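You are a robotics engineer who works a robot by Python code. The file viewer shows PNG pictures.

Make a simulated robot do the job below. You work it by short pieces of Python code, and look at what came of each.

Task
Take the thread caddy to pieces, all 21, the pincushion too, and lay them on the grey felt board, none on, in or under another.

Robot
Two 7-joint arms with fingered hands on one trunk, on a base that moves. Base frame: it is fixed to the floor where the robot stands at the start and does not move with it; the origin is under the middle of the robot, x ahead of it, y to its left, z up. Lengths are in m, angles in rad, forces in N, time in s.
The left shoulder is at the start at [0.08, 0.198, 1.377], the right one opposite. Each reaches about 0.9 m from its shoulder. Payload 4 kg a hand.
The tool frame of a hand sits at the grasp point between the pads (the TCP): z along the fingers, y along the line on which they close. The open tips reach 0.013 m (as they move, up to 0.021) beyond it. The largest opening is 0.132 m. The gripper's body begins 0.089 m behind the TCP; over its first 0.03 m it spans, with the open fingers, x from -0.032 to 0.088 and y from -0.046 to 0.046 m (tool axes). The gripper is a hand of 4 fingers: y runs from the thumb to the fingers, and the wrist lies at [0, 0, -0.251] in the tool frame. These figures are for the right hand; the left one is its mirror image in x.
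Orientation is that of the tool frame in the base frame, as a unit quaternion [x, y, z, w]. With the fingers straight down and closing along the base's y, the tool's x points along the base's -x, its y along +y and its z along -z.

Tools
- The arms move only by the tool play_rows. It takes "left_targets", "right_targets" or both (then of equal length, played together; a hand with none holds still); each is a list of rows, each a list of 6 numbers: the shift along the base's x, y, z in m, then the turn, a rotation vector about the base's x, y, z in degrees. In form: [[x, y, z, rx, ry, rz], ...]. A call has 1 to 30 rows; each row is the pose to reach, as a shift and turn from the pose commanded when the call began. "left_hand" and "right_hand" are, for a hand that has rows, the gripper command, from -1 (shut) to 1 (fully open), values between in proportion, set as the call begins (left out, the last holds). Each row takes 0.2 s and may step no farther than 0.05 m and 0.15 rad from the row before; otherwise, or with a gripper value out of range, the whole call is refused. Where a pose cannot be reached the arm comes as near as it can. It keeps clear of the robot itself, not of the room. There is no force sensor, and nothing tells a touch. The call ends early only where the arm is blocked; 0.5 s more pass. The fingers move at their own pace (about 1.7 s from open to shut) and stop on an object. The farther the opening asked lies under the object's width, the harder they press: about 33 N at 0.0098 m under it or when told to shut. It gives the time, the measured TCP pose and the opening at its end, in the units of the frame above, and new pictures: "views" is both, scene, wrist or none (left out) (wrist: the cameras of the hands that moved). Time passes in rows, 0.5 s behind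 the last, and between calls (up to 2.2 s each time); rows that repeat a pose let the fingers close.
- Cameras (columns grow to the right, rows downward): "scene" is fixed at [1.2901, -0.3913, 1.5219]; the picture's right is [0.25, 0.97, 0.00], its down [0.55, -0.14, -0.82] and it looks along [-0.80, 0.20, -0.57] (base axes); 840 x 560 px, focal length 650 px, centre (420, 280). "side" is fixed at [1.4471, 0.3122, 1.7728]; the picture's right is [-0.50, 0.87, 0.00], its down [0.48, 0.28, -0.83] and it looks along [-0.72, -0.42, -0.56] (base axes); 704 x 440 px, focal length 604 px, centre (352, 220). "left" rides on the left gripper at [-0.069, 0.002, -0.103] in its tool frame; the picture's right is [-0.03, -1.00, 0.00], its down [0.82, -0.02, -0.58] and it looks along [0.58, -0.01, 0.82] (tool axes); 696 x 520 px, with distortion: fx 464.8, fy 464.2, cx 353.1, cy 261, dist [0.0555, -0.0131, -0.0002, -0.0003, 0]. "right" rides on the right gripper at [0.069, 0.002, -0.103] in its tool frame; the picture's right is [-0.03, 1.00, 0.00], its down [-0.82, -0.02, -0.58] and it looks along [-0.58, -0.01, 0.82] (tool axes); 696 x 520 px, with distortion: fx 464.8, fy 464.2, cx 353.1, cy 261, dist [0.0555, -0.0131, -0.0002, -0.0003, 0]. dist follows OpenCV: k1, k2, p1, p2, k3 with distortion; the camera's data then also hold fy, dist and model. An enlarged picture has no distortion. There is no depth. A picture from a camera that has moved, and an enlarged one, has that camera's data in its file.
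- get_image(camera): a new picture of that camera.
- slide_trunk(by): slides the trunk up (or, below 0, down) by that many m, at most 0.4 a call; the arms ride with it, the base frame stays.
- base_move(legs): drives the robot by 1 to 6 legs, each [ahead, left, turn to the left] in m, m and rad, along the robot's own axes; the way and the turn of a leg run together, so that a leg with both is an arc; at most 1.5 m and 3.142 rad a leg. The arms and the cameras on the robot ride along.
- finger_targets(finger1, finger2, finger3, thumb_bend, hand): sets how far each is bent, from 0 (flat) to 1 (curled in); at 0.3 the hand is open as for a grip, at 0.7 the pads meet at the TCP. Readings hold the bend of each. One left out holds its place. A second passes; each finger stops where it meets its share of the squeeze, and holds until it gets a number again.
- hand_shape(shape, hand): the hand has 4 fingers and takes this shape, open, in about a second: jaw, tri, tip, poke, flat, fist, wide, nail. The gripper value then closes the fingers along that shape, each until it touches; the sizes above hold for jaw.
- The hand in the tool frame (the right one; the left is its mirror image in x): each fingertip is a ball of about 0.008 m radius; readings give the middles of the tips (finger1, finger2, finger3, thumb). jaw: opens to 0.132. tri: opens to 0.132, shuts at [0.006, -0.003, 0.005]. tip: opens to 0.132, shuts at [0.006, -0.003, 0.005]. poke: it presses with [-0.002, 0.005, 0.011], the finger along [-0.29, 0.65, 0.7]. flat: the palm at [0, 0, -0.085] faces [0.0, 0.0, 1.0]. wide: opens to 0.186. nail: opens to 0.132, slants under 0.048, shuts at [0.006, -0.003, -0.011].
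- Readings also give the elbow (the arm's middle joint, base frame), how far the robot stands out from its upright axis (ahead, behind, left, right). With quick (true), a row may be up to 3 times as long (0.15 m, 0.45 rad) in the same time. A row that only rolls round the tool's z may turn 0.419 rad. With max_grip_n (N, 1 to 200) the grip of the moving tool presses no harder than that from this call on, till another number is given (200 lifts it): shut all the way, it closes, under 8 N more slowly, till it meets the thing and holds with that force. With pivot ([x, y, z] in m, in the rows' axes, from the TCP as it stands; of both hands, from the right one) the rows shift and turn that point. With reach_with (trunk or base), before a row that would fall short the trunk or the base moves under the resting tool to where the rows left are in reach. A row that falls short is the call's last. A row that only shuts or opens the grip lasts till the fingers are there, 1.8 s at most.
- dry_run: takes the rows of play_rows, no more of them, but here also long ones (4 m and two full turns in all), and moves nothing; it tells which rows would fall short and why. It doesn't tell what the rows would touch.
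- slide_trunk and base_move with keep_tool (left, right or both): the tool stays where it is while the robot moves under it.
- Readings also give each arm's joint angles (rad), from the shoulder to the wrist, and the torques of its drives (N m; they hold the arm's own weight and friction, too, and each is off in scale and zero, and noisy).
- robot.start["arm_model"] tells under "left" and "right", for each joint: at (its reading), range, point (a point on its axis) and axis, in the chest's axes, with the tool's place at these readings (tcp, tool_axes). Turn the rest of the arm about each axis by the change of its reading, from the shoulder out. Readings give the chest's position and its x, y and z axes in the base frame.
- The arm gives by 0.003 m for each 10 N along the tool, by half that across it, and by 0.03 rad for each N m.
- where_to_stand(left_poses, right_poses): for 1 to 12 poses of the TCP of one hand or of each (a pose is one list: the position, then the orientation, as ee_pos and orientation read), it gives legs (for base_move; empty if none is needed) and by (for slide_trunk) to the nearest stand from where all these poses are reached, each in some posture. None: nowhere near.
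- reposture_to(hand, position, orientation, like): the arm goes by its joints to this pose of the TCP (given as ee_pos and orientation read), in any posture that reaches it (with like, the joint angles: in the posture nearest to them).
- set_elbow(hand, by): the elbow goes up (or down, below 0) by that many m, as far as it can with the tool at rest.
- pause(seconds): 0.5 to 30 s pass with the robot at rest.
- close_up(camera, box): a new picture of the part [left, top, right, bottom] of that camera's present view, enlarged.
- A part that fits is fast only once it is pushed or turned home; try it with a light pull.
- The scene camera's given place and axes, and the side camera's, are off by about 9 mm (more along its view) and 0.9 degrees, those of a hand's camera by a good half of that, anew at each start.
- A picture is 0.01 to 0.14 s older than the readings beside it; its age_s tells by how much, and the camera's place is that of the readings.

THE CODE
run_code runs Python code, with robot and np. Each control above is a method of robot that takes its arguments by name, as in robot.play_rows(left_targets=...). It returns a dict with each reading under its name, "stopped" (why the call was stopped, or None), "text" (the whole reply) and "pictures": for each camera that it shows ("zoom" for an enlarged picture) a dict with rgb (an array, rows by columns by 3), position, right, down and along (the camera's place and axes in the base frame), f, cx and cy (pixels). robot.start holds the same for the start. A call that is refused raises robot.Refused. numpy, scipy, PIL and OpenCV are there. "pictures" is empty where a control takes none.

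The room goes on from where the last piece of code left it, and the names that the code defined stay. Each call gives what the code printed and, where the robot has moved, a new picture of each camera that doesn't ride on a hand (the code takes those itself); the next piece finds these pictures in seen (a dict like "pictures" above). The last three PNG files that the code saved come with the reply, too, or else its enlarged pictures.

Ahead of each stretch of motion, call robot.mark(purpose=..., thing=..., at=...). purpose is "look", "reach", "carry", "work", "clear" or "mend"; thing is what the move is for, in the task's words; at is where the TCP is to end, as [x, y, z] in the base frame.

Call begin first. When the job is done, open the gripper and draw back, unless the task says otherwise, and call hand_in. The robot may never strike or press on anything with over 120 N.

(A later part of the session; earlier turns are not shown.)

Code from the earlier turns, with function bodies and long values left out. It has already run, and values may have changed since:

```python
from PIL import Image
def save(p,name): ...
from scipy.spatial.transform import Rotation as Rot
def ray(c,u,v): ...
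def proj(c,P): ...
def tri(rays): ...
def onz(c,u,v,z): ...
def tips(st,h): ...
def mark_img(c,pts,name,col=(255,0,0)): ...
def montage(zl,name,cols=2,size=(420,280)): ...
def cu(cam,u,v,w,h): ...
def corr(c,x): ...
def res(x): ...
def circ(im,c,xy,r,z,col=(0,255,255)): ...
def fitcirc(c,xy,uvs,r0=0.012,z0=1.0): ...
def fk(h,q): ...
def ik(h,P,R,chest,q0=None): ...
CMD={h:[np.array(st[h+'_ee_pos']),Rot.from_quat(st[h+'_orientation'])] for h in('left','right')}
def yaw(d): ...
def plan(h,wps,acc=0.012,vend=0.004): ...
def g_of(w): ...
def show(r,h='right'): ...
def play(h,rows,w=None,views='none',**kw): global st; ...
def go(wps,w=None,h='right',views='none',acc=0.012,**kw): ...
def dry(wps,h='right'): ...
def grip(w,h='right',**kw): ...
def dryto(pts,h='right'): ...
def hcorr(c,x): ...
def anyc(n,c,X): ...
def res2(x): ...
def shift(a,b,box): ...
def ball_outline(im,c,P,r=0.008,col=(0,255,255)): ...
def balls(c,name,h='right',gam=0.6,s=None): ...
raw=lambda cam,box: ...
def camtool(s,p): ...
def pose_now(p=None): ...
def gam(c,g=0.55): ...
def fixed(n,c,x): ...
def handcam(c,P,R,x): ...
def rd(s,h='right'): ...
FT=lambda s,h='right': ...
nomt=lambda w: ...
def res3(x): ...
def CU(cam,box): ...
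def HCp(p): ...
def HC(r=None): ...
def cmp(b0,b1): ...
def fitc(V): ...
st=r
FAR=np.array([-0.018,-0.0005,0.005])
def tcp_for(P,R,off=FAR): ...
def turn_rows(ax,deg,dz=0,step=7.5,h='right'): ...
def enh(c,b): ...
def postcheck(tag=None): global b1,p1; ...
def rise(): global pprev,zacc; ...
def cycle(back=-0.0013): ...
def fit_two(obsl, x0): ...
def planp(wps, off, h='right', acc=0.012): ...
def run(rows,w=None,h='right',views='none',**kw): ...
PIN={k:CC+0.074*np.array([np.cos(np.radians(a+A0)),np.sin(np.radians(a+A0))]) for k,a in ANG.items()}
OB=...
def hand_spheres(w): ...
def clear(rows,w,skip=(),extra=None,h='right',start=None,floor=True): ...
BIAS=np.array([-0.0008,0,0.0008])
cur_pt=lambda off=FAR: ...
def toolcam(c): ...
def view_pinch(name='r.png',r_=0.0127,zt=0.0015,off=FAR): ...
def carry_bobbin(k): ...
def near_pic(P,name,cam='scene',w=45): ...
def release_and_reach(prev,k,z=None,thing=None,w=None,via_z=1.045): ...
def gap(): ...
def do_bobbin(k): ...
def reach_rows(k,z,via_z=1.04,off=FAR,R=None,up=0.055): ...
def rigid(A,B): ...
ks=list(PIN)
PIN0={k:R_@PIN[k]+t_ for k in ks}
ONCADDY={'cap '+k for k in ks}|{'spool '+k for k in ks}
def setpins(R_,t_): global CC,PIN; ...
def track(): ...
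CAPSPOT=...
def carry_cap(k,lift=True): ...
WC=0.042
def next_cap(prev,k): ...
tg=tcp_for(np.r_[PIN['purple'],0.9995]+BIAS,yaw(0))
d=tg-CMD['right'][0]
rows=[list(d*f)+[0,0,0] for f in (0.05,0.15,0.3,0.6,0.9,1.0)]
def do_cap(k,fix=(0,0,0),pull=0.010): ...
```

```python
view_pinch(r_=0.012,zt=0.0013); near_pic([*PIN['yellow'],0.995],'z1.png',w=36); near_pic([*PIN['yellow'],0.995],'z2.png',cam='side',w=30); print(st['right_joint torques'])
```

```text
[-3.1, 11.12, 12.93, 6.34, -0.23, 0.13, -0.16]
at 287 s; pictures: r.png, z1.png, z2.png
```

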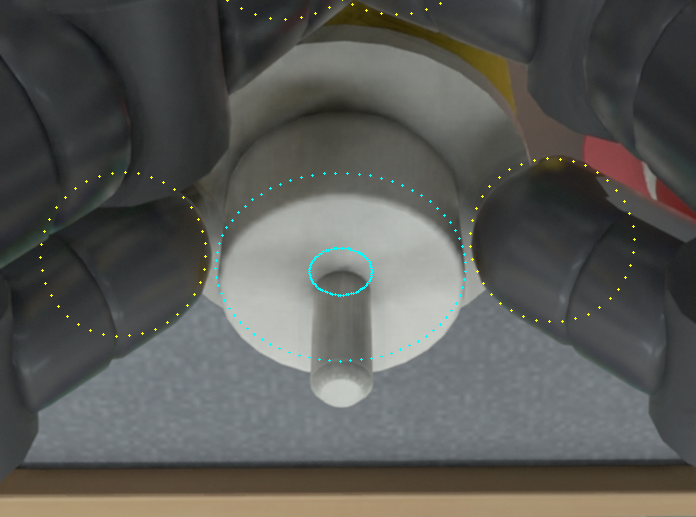

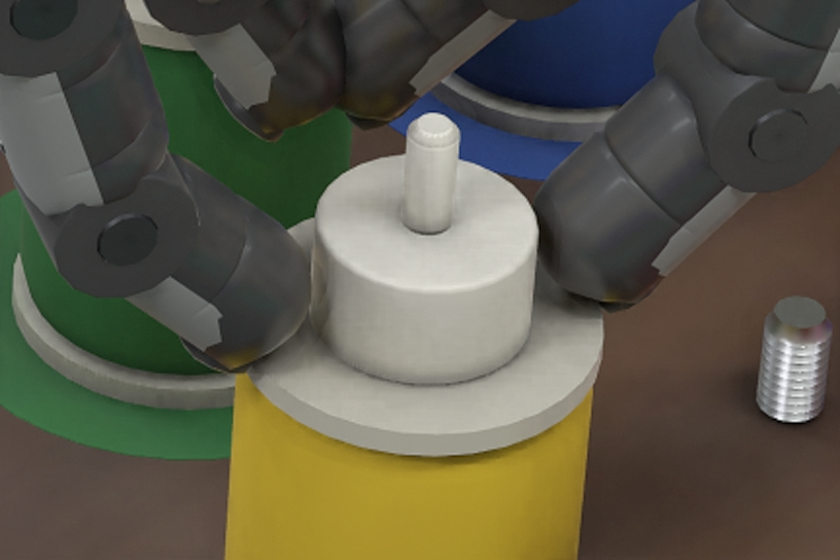

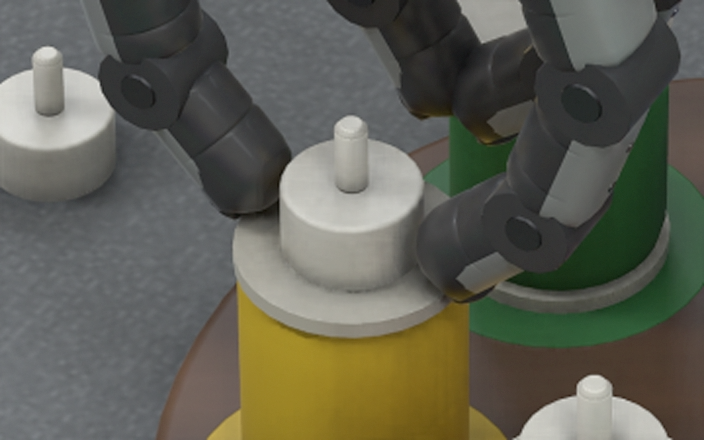

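```python
ZC=0.9991
robot.mark(purpose='mend',thing='cap of the yellow spool',at=list(CMD['right'][0]+[0,0,0.0013]))
r=play('right',[[0,0,0.0013,0,0,0]]*3); print('gap',gap().round(4),r['right_fingertips'])
view_pinch(r_=0.012,zt=0.0013); near_pic([*PIN['yellow'],0.995],'z1.png',w=36)
```

```text
t 287.6 stop None pos [0.6505, -0.1424, 1.0026] err mm [ 0.5  1.8 -1. ] rot [ 0.    -0.006  0.002] w 0.0061
gap 0.0258 [[0.0172, 0.0054, 0.0057], [-0.0181, 0.0199, 0.0062], [-0.018, -0.0219, 0.0047], [0.0177, -0.0039, 0.0046]]
at 288 s; pictures: scene, side, r.png, z1.png
```

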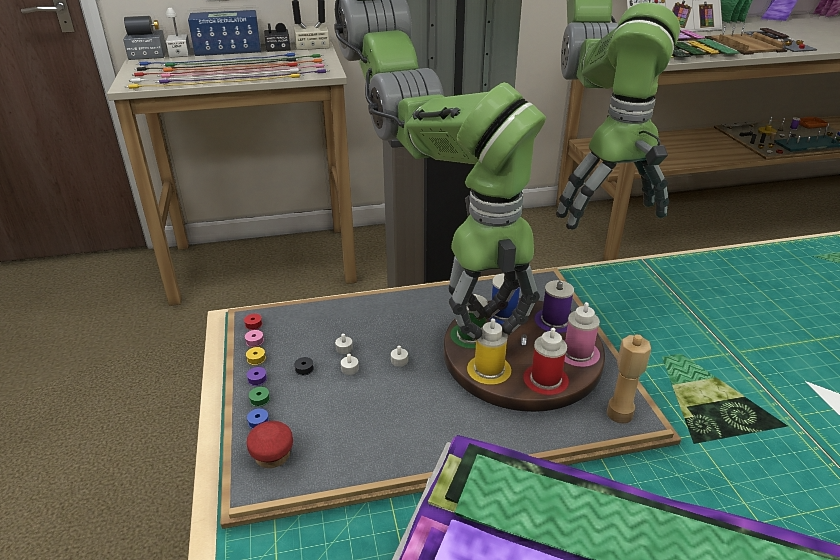

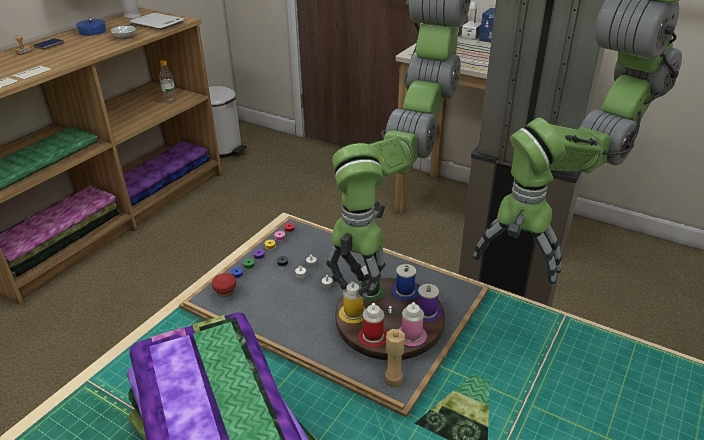

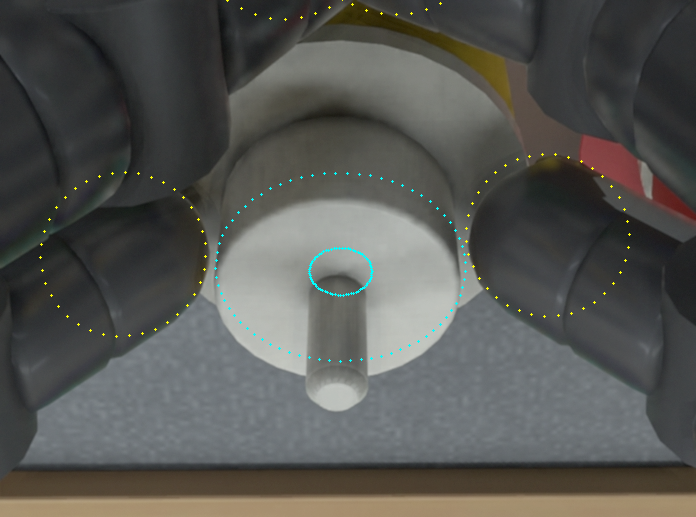

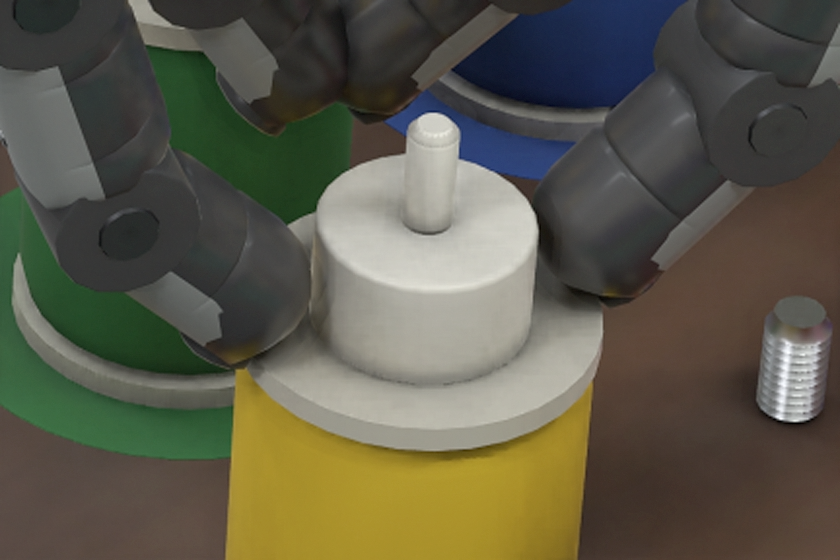

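```python
r=play('right',[[0,0,0,0,0,0],[0,0,0.0005,0,0,0],[0,0,0.0008,0,0,0]],w=0.038)
view_pinch(r_=0.012,zt=0.0013); c=near_pic([*PIN['yellow'],0.995],'z1.png',w=36)
```

```text
t 289.0 stop None pos [0.6526, -0.1435, 1.0042] err mm [ 2.6  0.7 -0.2] rot [ 0.002 -0.006  0.002] w 0.0384
at 289 s; pictures: scene, side, r.png, z1.png
```

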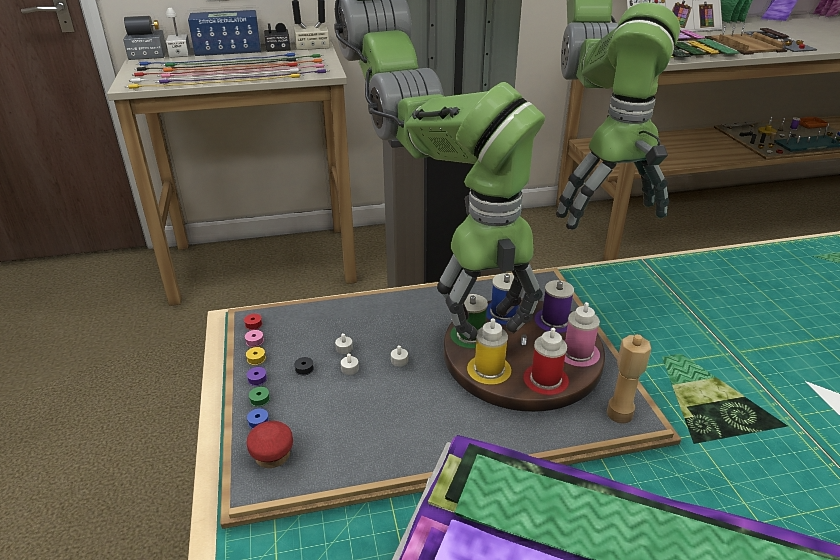

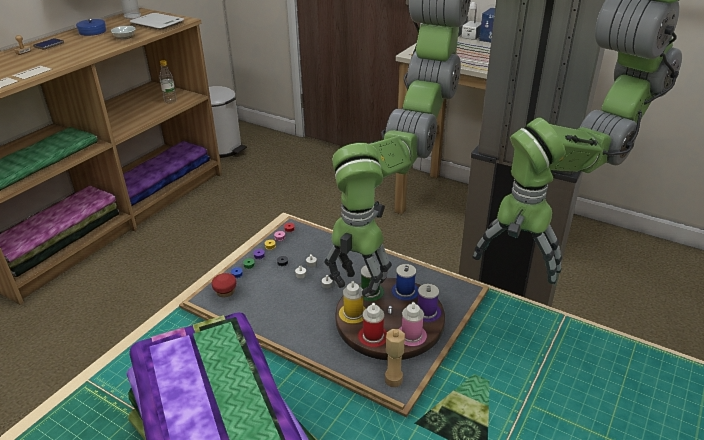

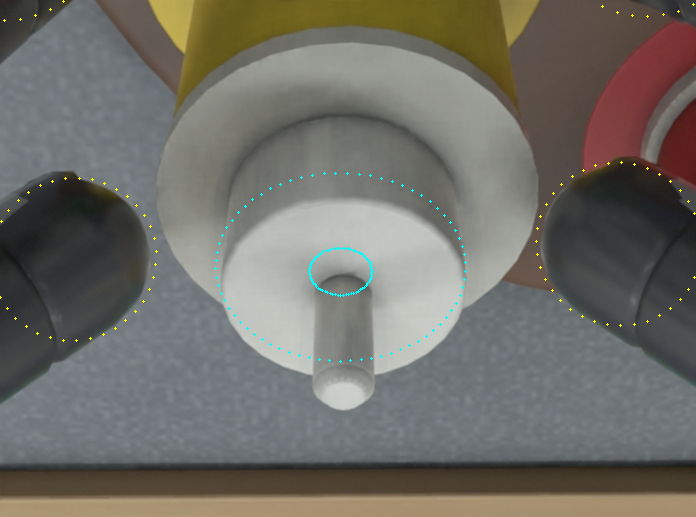

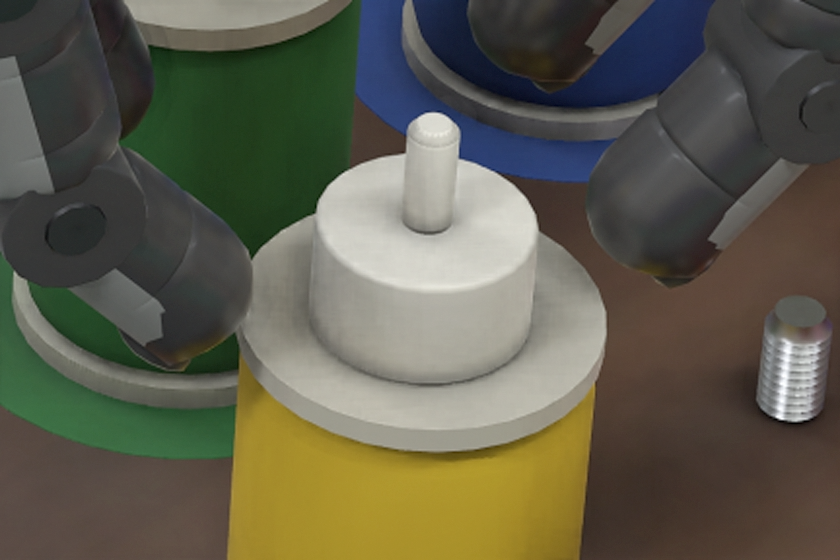

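```python
ZC=0.9995
do_cap('yellow',fix=(0.0008,0,0.0012)); next_cap('yellow','pink'); near_pic([*PIN['pink'],0.995],'z2.png',w=36)
```

```text
t 291.1 stop None pos [0.651, -0.1435, 1.0046] err mm [ 0.2  0.7 -1. ] rot [ 0.    -0.006  0.002] w 0.0033
gap 0.0218 [[0.0179, 0.0064, 0.0059], [-0.018, 0.0187, 0.0052], [-0.0181, -0.0191, 0.0054], [0.018, -0.0058, 0.0058]]
t 292.4 stop None pos [0.6515, -0.1449, 1.0134] err mm [ 0.7 -0.7 -2.2] rot [ 0.002 -0.006  0.002] w 0.0063
gap 0.0163 extra torque 0.31
12 [('felt', 0.0011, 11), ('cap purple', 0.0156, 11), ('spool green', 0.0213, 0), ('cap blue', 0.0218, 11)]
t 295.4 stop None pos [0.5375, -0.2486, 0.9255] err mm [ 1.3  0.9 -1.6] rot [ 0.002 -0.004  0.002] w 0.0063
gap 0.0163
caddy [ 0.6319 -0.0812] turn -0.33 n 5 res 0.0005
14 [('spool pink', 0.0038, 13), ('felt', 0.0043, 0), ('cap yellow', 0.0075, 0), ('cap pink', 0.0075, 13)]
t 296.8 stop None pos [0.5375, -0.2486, 0.9257] err mm [ 1.3  0.9 -1.4] rot [ 0.002 -0.006  0.002] w 0.0407
t 300.1 stop None pos [0.6509, -0.0143, 1.0027] err mm [ 1.9  1.7 -2.6] rot [ 0.    -0.004  0.002] w 0.0407
at 300 s; pictures: scene, side, r.png, z1.png, z2.png
```

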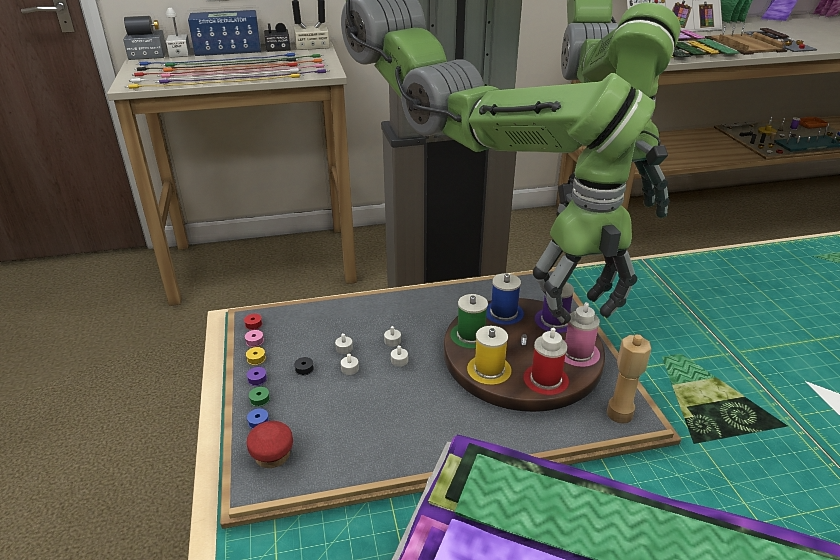

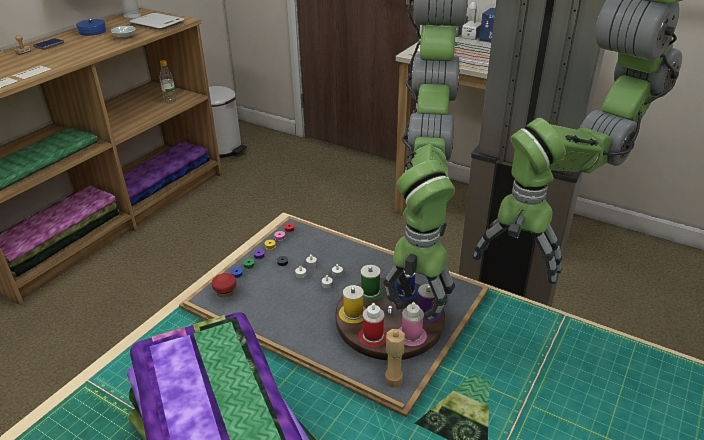

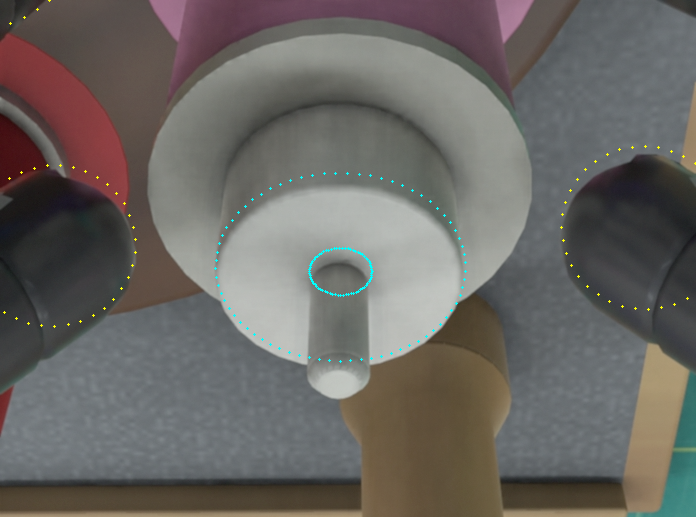

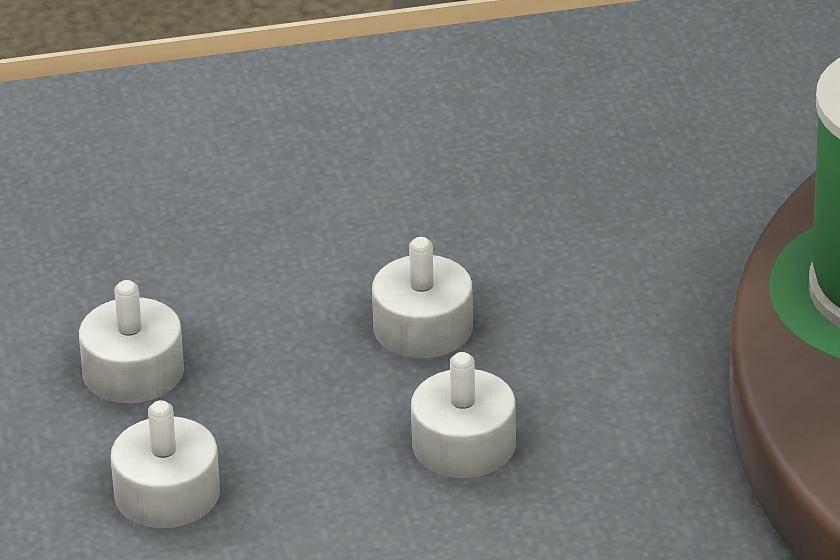

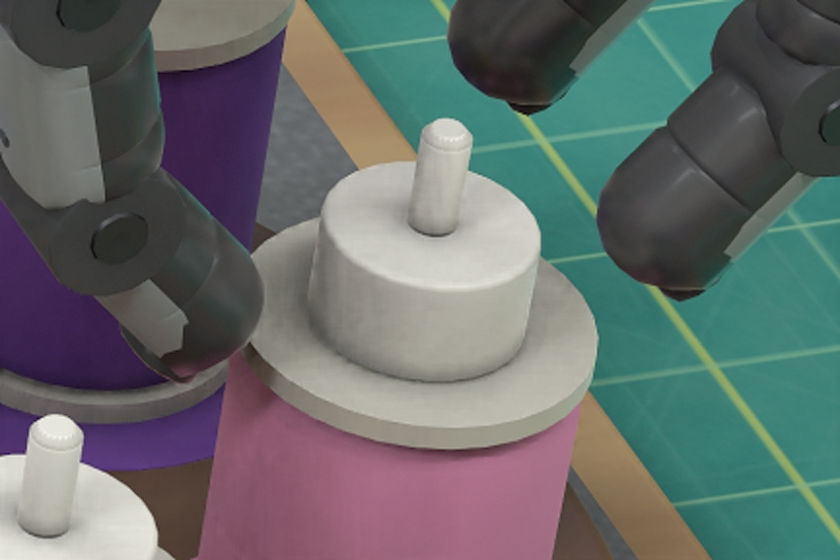

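```python
ZC=1.0
do_cap('pink',fix=(0,0,0.0011)); next_cap('pink','red'); near_pic([*PIN['red'],0.995],'z2.png',w=36)
```

```text
t 302.2 stop None pos [0.6483, -0.0164, 1.0038] err mm [-0.7 -0.4 -2.6] rot [ 0.    -0.004  0.002] w 0.0036
gap 0.0178 [[0.0181, 0.0068, 0.0052], [-0.0177, 0.0168, 0.004], [-0.0183, -0.017, 0.0039], [0.0176, -0.0025, 0.005]]
t 303.5 stop None pos [0.6498, -0.0165, 1.0168] err mm [ 0.8 -0.5  0.4] rot [ 0.    -0.006  0.002] w 0.0028
gap 0.0173 extra torque -0.38
16 [('felt', 0.0011, 15), ('cap purple', 0.0218, 15), ('spool purple', 0.0225, 0), ('spindle green', 0.0272, 6)]
t 307.1 stop None pos [0.4912, -0.3207, 0.9271] err mm [ 0.  -1.2  0. ] rot [ 0.002 -0.004  0.002] w 0.0029
gap 0.0164
caddy [ 0.6328 -0.081 ] turn -1.03 n 3 res 0.0002
15 [('spool red', 0.0042, 14), ('felt', 0.0043, 0), ('cap pink', 0.0075, 0), ('cap red', 0.0075, 14)]
t 308.2 stop None pos [0.4909, -0.3205, 0.9273] err mm [-0.3 -1.   0.2] rot [ 0.002 -0.006  0.002] w 0.0424
t 311.5 stop None pos [0.6879, -0.0809, 1.0051] err mm [-0.1 -0.8 -0.7] rot [ 0.    -0.004  0.002] w 0.0418
at 312 s; pictures: scene, side, r.png, z1.png, z2.png
```

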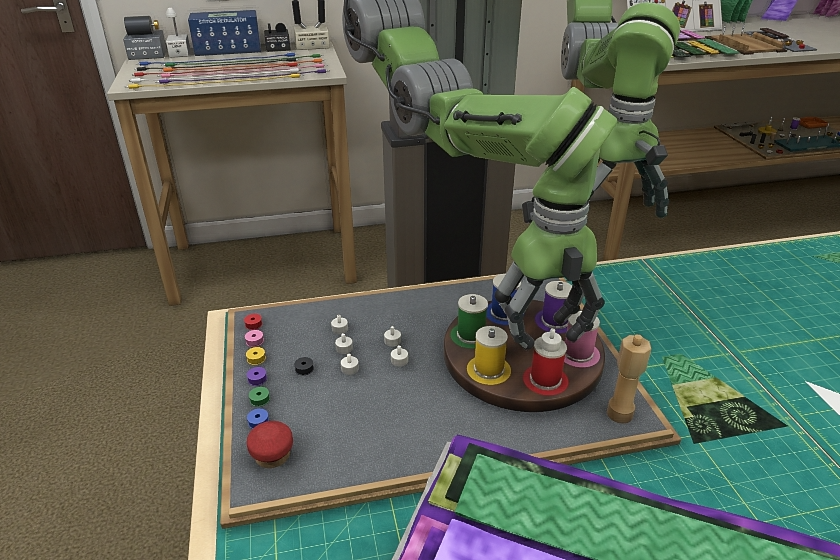

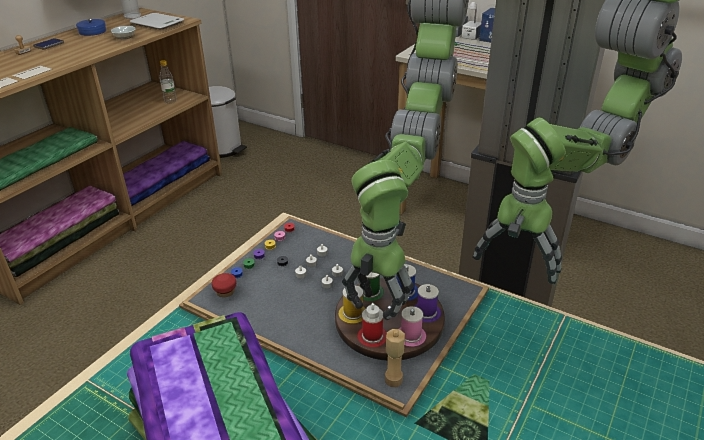

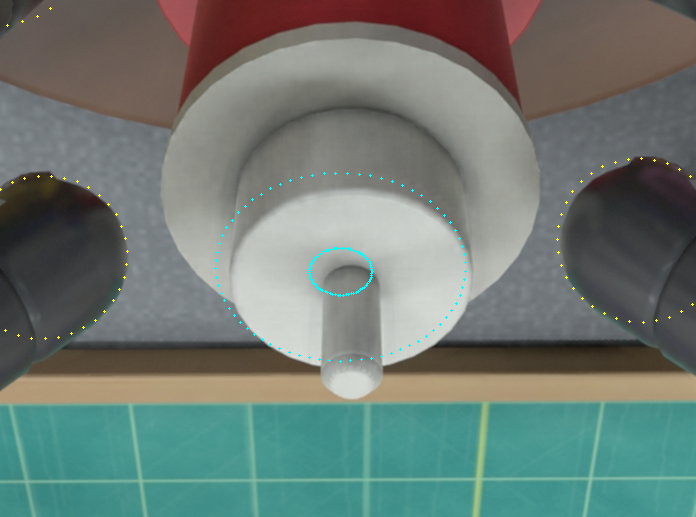

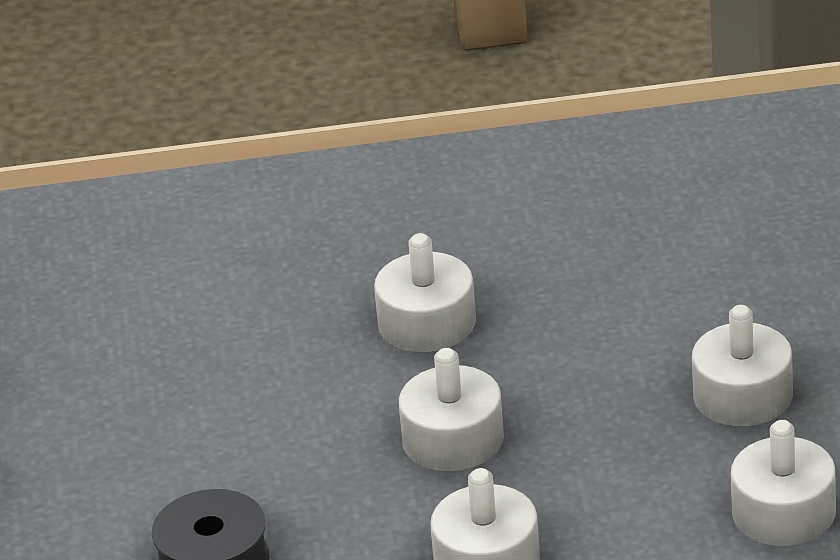

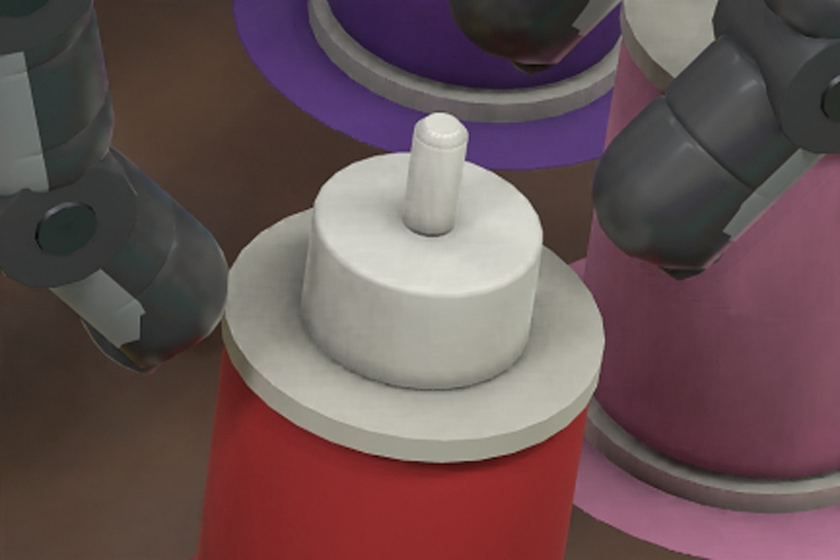

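```python
do_cap('red')
zs5=CU('scene',[440,255,620,375]); save(zs5,'z1.png'); zd5=CU('side',[330,255,450,330]); save(zd5,'z2.png')
```

```text
t 313.8 stop None pos [0.6871, -0.0804, 1.003] err mm [-0.9 -0.3 -2.8] rot [ 0.    -0.004  0.002] w 0.0041
gap 0.017 [[0.0177, 0.0072, 0.0051], [-0.0188, 0.0168, 0.0043], [-0.0181, -0.0162, 0.0045], [0.0177, -0.0013, 0.0038]]
t 315.0 stop None pos [0.6886, -0.0784, 1.0147] err mm [ 0.6  1.7 -1.1] rot [ 0.002 -0.006  0.002] w 0.0038
gap 0.0157 extra torque -0.14
14 [('felt', 0.0011, 13), ('cap pink', 0.0156, 13), ('cap yellow', 0.0218, 13), ('spool pink', 0.025, 0)]
t 318.2 stop None pos [0.4893, -0.2499, 0.9271] err mm [-1.9 -0.4  0. ] rot [ 0.002 -0.004  0.002] w 0.0038
gap 0.0157
caddy [ 0.6329 -0.0811] turn -0.94 n 4 res 0.0003
at 318 s; pictures: scene, side, z1.png, z2.png
```

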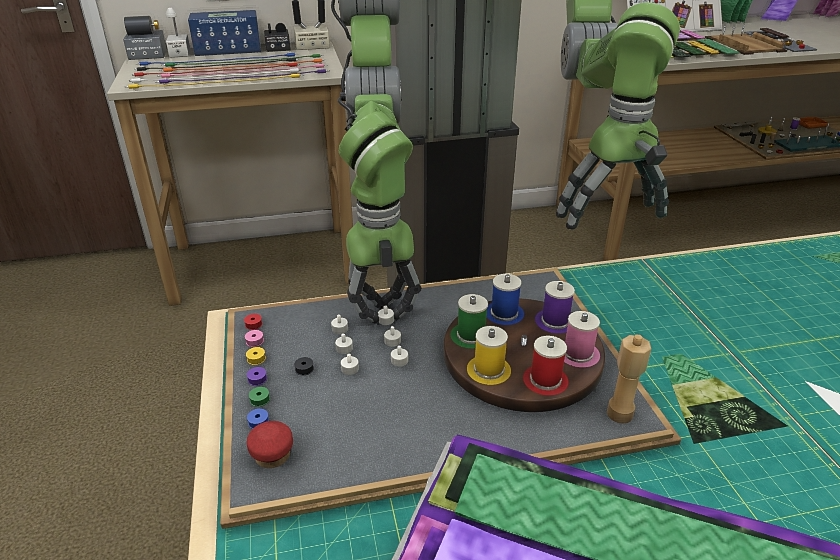

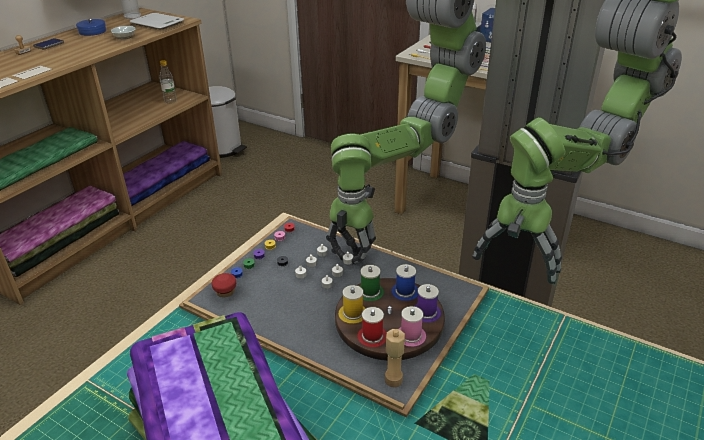

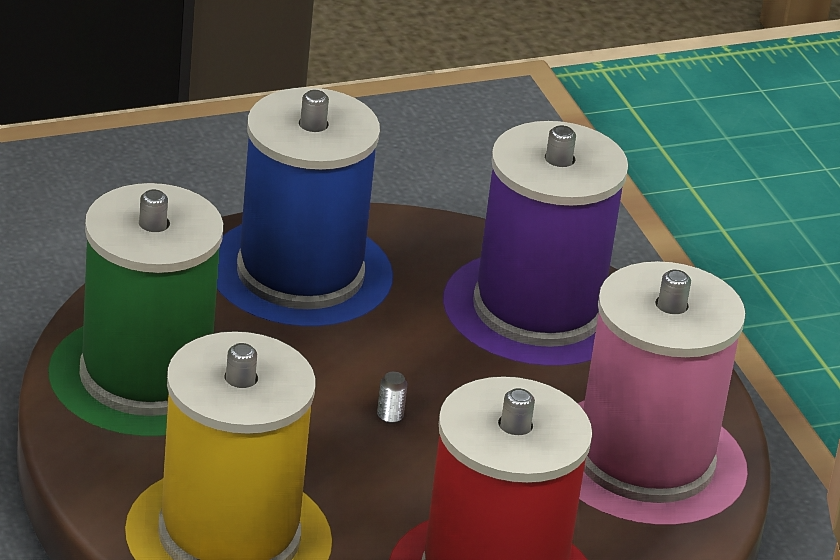

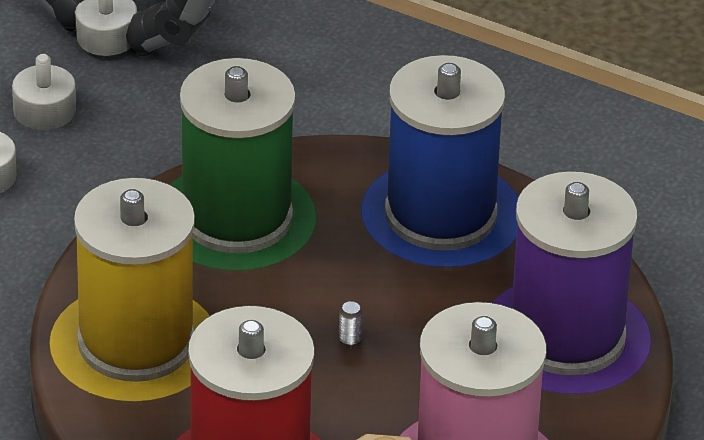

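```python
M={k:tri([ray(zs5,*a),ray(zd5,*b)])[0] for k,a,b in [('green',(154,195),(236,71)),('blue',(315,95),(450,68)),('purple',(562,131),(577,188)),('pink',(677,275),(485,323)),('red',(519,395),(252,326)),('yellow',(242,349),(132,195))]}
for k in M: print(k,M[k].round(4),((M[k][:2]-PIN[k])*1000).round(1))
R_,t_,th=rigid(np.array([PIN0[k] for k in ks]),np.array([M[k][:2] for k in ks])); setpins(R_,t_)
CEN=np.array([0,0,0.005]); ZS=0.978; WS=0.046
order=['green','yellow','blue','red','purple','pink']
gone=[]
for k in order:
    for yw in (0,-20,20,-30,30):
        P=tcp_for(np.r_[PIN[k],ZS],yaw(yw),CEN)
        print(k,yw,clear(np.array([[0,0,-0.04,0,0,0]]),WS,skip=['spool '+g for g in gone],start=[P+[0,0,0.04],yaw(yw)])[:3])
    gone.append(k)
```

```text
green [ 0.5968 -0.1459  1.0001] [ 0.5 -0.5]
blue [ 0.5586 -0.0821  0.9996] [-0.2 -0.5]
purple [ 0.5955 -0.0179  0.9997] [ 0.1 -0.6]
pink [ 0.6695 -0.0169  0.9999] [ 0.  -0.2]
red [ 0.7068 -0.0808  0.9997] [-0.1 -0.2]
yellow [ 0.6707 -0.1452  1.    ] [ 0.4 -0.3]
green 0 [('spool blue', -0.0029, 0), ('spool green', 0.0066, 0), ('spindle blue', 0.0104, 0)]
green -20 [('spool green', 0.0066, 0), ('spool blue', 0.0082, 0), ('spool yellow', 0.0222, 0)]
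green 20 [('spool blue', -0.0021, 0), ('spool green', 0.0066, 0), ('spindle blue', 0.0107, 0)]
green -30 [('spool green', 0.0066, 0), ('spool yellow', 0.0148, 0), ('spool blue', 0.0157, 0)]
green 30 [('spool blue', 0.0029, 0), ('spool green', 0.0066, 0), ('spool yellow', 0.0157, 0)]
yellow 0 [('spool red', -0.0031, 0), ('spool yellow', 0.0066, 0), ('spindle red', 0.0099, 0)]
yellow -20 [('spool red', -0.0017, 0), ('spool yellow', 0.0066, 0), ('spindle red', 0.0113, 0)]
yellow 20 [('spool yellow', 0.0066, 0), ('spool red', 0.0074, 0), ('spindle red', 0.0227, 0)]
yellow -30 [('spool red', 0.0029, 0), ('spool yellow', 0.0066, 0), ('spindle red', 0.0166, 0)]
yellow 30 [('spool yellow', 0.0066, 0), ('spool red', 0.0148, 0), ('spindle yellow', 0.0228, 0)]
blue 0 [('spool purple', -0.0031, 0), ('spool blue', 0.0066, 0), ('spindle purple', 0.0099, 0)]
blue -20 [('spool purple', -0.0017, 0), ('spool blue', 0.0066, 0), ('spindle purple', 0.0113, 0)]
blue 20 [('spool blue', 0.0066, 0), ('spool purple', 0.0074, 0), ('spindle green', 0.0107, 0)]
blue -30 [('spool purple', 0.0029, 0), ('spool blue', 0.0066, 0), ('spindle purple', 0.0166, 0)]
blue 30 [('spool blue', 0.0066, 0), ('spool purple', 0.0148, 0), ('spindle green', 0.0166, 0)]
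red 0 [('spool pink', -0.0029, 0), ('spool red', 0.0066, 0), ('spindle yellow', 0.0099, 0)]
red -20 [('spool red', 0.0066, 0), ('spool pink', 0.0082, 0), ('spindle yellow', 0.0113, 0)]
red 20 [('spool pink', -0.0021, 0), ('spool red', 0.0066, 0), ('spindle pink', 0.0107, 0)]
red -30 [('spool red', 0.0066, 0), ('post', 0.0146, 0), ('spool pink', 0.0157, 0)]
red 30 [('spool pink', 0.0029, 0), ('spool red', 0.0066, 0), ('spindle pink', 0.0166, 0)]
purple 0 [('spool purple', 0.0066, 0), ('spindle blue', 0.0099, 0), ('spindle purple', 0.0228, 0)]
purple -20 [('spool purple', 0.0066, 0), ('spindle blue', 0.0113, 0), ('spool pink', 0.0222, 0)]
purple 20 [('spool purple', 0.0066, 0), ('spindle blue', 0.0227, 0), ('spindle purple', 0.0228, 0)]
purple -30 [('spool purple', 0.0066, 0), ('spool pink', 0.0148, 0), ('spindle blue', 0.0166, 0)]
purple 30 [('spool purple', 0.0066, 0), ('spool pink', 0.0157, 0), ('spindle purple', 0.0228, 0)]
pink 0 [('spool pink', 0.0066, 0), ('spindle red', 0.0104, 0), ('spindle pink', 0.0228, 0)]
pink -20 [('spool pink', 0.0066, 0), ('spindle pink', 0.0228, 0), ('spindle red', 0.0236, 0)]
pink 20 [('spool pink', 0.0066, 0), ('spindle red', 0.0107, 0), ('spindle pink', 0.0228, 0)]
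pink -30 [('spool pink', 0.0066, 0), ('spindle pink', 0.0228, 0), ('spindle purple', 0.0308, 0)]
pink 30 [('spool pink', 0.0066, 0), ('spindle red', 0.0166, 0), ('spindle pink', 0.0228, 0)]
at 318 s; pictures: none, as the robot has not moved
```

```python
ZS=0.9805; WS=0.044
order=['yellow','purple','green','red','blue','pink']; GY=dict(yellow=30,purple=30,green=-30,red=-30,blue=0,pink=0)
SP=dict(yellow=(0.760,-0.362),purple=(0.682,-0.372),green=(0.760,-0.282),red=(0.682,-0.298),blue=(0.762,-0.202),pink=(0.692,-0.222))
keep=dict(OB); PY={}
for k in order:
    P=tcp_for(np.r_[PIN[k],ZS],yaw(GY[k]),CEN)
    print(k,'grasp',clear(np.array([[0,0,-0.04,0,0,0]]),WS,skip=['spool '+k],start=[P+[0,0,0.04],yaw(GY[k])])[:2])
    OB.pop('spool '+k)
    for yw in (-30,-15,0,15,30):
        P=tcp_for(np.r_[SP[k],ZS-0.0225],yaw(yw),CEN)
        print('    place',yw,clear(np.array([[0,0,-0.04,0,0,0]]),WS,start=[P+[0,0,0.04],yaw(yw)])[:2])
    print('    ik',ik('right',P,yaw(0),np.array([0.11,0,1.427]))[0:2])
    OB['spool '+k]=[(*SP[k],0.0202,0.912,0.968)]
OB=keep
```

```text
yellow grasp [('spool red', 0.015, 0), ('spool green', 0.0158, 0)]
    place -30 [('cushion', 0.0071, 0), ('felt', 0.037, 0)]
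    place -15 [('cushion', 0.0053, 0), ('felt', 0.037, 0)]
    place 0 [('cushion', 0.0032, 0), ('felt', 0.037, 0)]
    place 15 [('cushion', 0.0047, 0), ('felt', 0.037, 0)]
    place 30 [('cushion', 0.0102, 0), ('felt', 0.037, 0)]
    ik (array([0.28087799, 0.87809643, 0.14107713, 0.50884467, 2.55431921,
       1.85276695, 0.70256969]), np.float64(0.00452650483352673))
purple grasp [('spool blue', 0.015, 0), ('spool pink', 0.0158, 0)]
    place -30 [('spool yellow', 0.0141, 0), ('cushion', 0.015, 0)]
    place -15 [('cushion', 0.0075, 0), ('spool yellow', 0.0248, 0)]
    place 0 [('cushion', 0.0026, 0), ('spool yellow', 0.034, 0)]
    place 15 [('cushion', 0.0021, 0), ('spool yellow', 0.0338, 0)]
    place 30 [('cushion', 0.0049, 0), ('spool yellow', 0.0245, 0)]
    ik (array([0.34059521, 0.37034578, 0.55178358, 0.81757503, 2.38650283,
       2.16451174, 0.47510638]), np.float64(0.00146096269393348))
green grasp [('spool blue', 0.0158, 0), ('spindle green', 0.022, 0)]
    place -30 [('spool yellow', 0.0036, 0), ('felt', 0.037, 0)]
    place -15 [('spool yellow', 0.0035, 0), ('felt', 0.037, 0)]
    place 0 [('spool yellow', 0.0097, 0), ('felt', 0.037, 0)]
    place 15 [('spool yellow', 0.0035, 0), ('felt', 0.037, 0)]
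    place 30 [('spool yellow', 0.0036, 0), ('felt', 0.037, 0)]
    ik (array([0.14737774, 0.72012319, 0.27609119, 0.6063311 , 2.50199226,
       1.95802449, 0.78361777]), np.float64(0.002953412705575315))
red grasp [('post', 0.0152, 0), ('spool pink', 0.0158, 0)]
    place -30 [('spool purple', -0.001, 0), ('spool green', 0.012, 0)]
    place -15 [('spool purple', -0.0011, 0), ('spool green', 0.0225, 0)]
    place 0 [('spool purple', 0.0049, 0), ('spool yellow', 0.0321, 0)]
    place 15 [('spool purple', -0.0011, 0), ('spool yellow', 0.0246, 0)]
    place 30 [('spool purple', -0.001, 0), ('spool yellow', 0.0223, 0)]
    ik (array([0.20159449, 0.27008492, 0.61155238, 0.89577885, 2.34912803,
       2.22540902, 0.57661907]), np.float64(0.0012684152400585186))
blue grasp [('spindle purple', 0.0109, 0), ('spindle green', 0.0113, 0)]
    place -30 [('spool green', 0.0034, 0), ('felt', 0.037, 0)]
    place -15 [('spool green', 0.0038, 0), ('base', 0.0354, 0)]
    place 0 [('spool green', 0.0089, 0), ('base', 0.0317, 0)]
    place 15 [('spool green', 0.0032, 0), ('base', 0.0303, 0)]
    place 30 [('spool green', 0.004, 0), ('base', 0.0309, 0)]
    ik (array([0.00837386, 0.6884392 , 0.29862742, 0.6315634 , 2.49001372,
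       1.9812589 , 0.91051243]), np.float64(0.002777677352665816))
pink grasp [('spindle red', 0.0113, 0), ('spindle pink', 0.022, 0)]
    place -30 [('spool red', 0.0, 0), ('spool blue', 0.0039, 0)]
    place -15 [('spool red', 0.0031, 0), ('spindle yellow', 0.0128, 0)]
    place 0 [('spool red', 0.0031, 0), ('spindle yellow', 0.01, 0)]
    place 15 [('spool red', 0.0, 0), ('spool green', 0.0143, 0)]
    place 30 [('spool red', 0.0035, 0), ('spindle yellow', 0.0102, 0)]
    ik (array([0.04924219, 0.27647418, 0.5983075 , 0.90511729, 2.34671676,
       2.22948004, 0.72643492]), np.float64(0.001315949135487457))
at 318 s; pictures: none, as the robot has not moved
```

```python
SP=dict(yellow=(0.766,-0.345),purple=(0.766,-0.255),green=(0.709,-0.345),red=(0.709,-0.255),blue=(0.652,-0.345),pink=(0.652,-0.255))
def view_cage(name='r.png'):
    z=raw('right',[200,140,490,370]); c=toolcam(z); im=gam(z,0.75)
    circ(im,c,CEN,0.0202,0.005-(0.9900-ZS)); circ(im,c,CEN,0.0035,0.005-(0.9998-ZS))
    for P in FT(st): ball_outline(im,c,P,col=(255,255,0))
    Image.fromarray(im).save(name); return c
def reach_spool(prev,k,w0=None,up=0.045):
    p=cur_pt(CEN); tg=np.r_[PIN[k],ZS]+BIAS; R=yaw(GY[k]); vz=1.022
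    d=tg[:2]-p[:2]; f=np.clip((-0.215-p[1])/d[1],0.35,0.8); m=p[:2]+d*f; m[0]=max(m[0],0.575)
    Rm=Rot.from_rotvec((R*CMD['right'][1].inv()).as_rotvec()*f)*CMD['right'][1]
    wp=[(p+[0,0,up],None,0.012,0.02),(np.r_[m,vz],Rm,0.03,0.04),(np.r_[tg[:2],vz+0.003],R,0.012,0.035),(tg,R,0,0.012)]
    rows=planp(wp,CEN); c_=clear(rows,WS); print(len(rows),c_); assert min(a for n,a,b in c_ if n!='felt')>0.003
    t=robot.dry_run(right_targets=rows.tolist())['text']; assert 'every row' in t,t
    robot.mark(purpose='clear',thing=prev,at=list(CMD['right'][0]+[0,0,up]))
    grip(WS)
    robot.mark(purpose='reach',thing=k+' spool',at=list(CMD['right'][0]+rows[-1][:3]))
    play('right',rows); view_cage()
reach_spool('cap of the red spool','yellow',up=0.055)
near_pic([*PIN['yellow'],0.975],'z1.png',w=70); near_pic([*CAPSPOT['red'],0.925],'z2.png',w=70)
```

```text
13 [('felt', 0.0044, 0), ('spool yellow', 0.0051, 12), ('cap red', 0.0085, 0), ('cap pink', 0.011, 0)]
t 319.3 stop None pos [0.489, -0.2499, 0.9273] err mm [-2.2 -0.4  0.2] rot [ 0.002 -0.006  0.002] w 0.0438
t 322.3 stop None pos [0.6709, -0.1444, 0.9861] err mm [ 1.1  0.8 -0.2] rot [ 0.005 -0.003  0.002] w 0.0436
at 322 s; pictures: scene, side, r.png, z1.png, z2.png
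```

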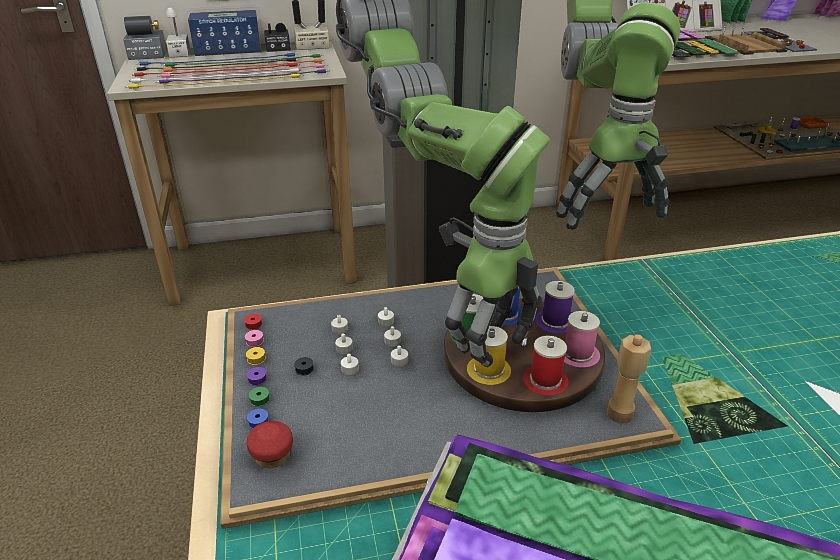

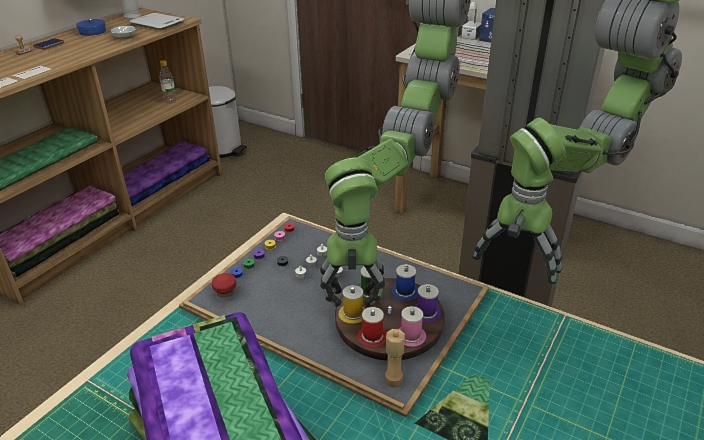

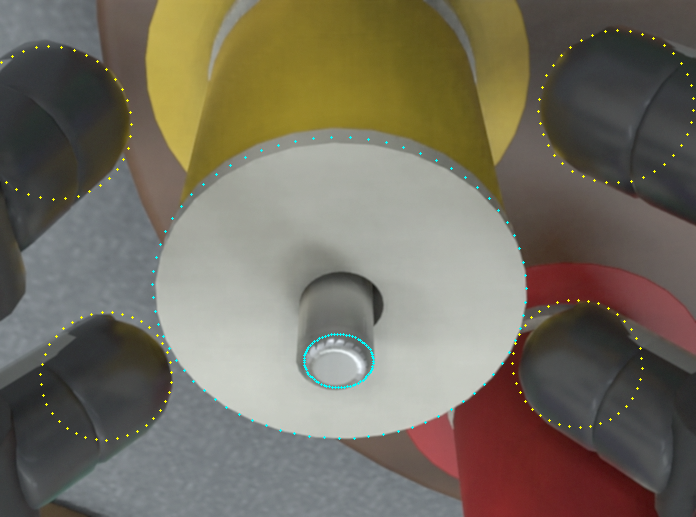

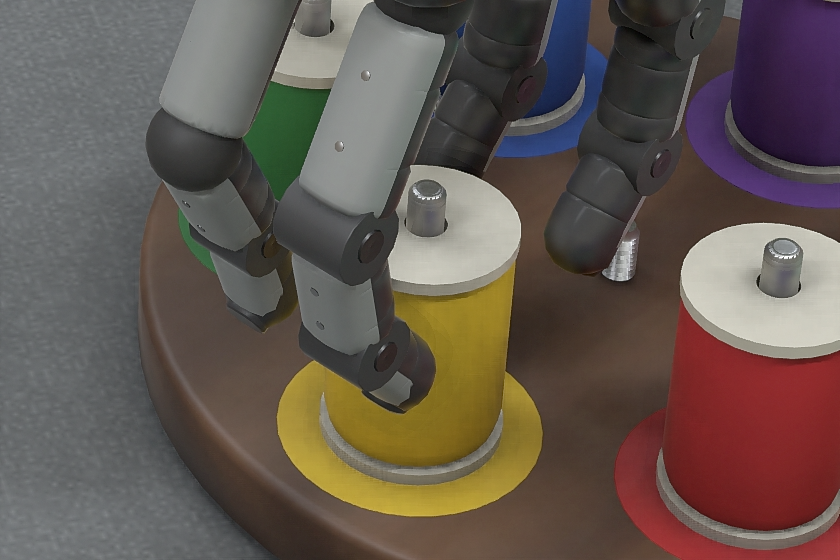

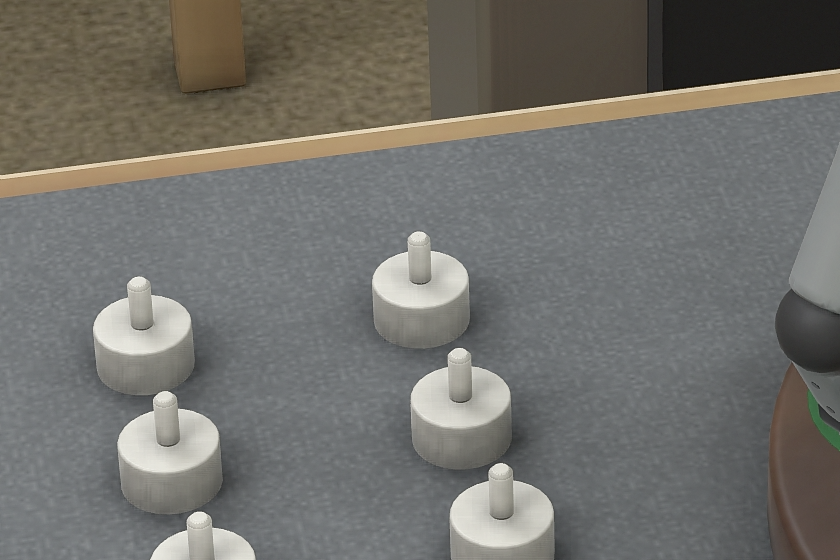

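```python
r=grip(0.0,max_grip_n=8); print(r['right_fingertips'],r['right_joint torques'])
robot.mark(purpose='carry',thing='yellow spool',at=[*SP['yellow'],0.9635])
rows=plan('right',[(CMD['right'][0]+[0,0,0.08],None,0,0.012)],acc=0.006); r=run(rows); print(r['right_fingertips'],r['right_joint torques'])
za=near_pic([*PIN['yellow'],1.0],'z1.png',w=100); zb=near_pic([*PIN['yellow'],1.02],'z2.png',cam='side',w=60); view_cage()
```

```text
t 324.0 stop None pos [0.6706, -0.1437, 0.985] err mm [ 0.8  1.5 -1.3] rot [ 0.003 -0.005  0.002] w 0.0184
[[0.0183, 0.017, 0.0051], [-0.0182, 0.018, 0.0048], [-0.017, -0.0183, 0.0051], [0.0189, -0.0159, 0.005]] [-3.93, 11.69, 13.63, 6.65, 0.19, 0.4, -0.14]
t 326.1 stop None pos [0.6703, -0.1438, 1.065] err mm [ 0.5  1.4 -1.3] rot [ 0.003 -0.005  0.002] w 0.0179
[[0.0183, 0.017, 0.0051], [-0.0182, 0.018, 0.0048], [-0.017, -0.0183, 0.0051], [0.0186, -0.0151, 0.0051]] [-3.32, 12.74, 13.31, 6.13, -0.16, 0.06, -0.12]
at 326 s; pictures: scene, side, z1.png, z2.png, r.png
```

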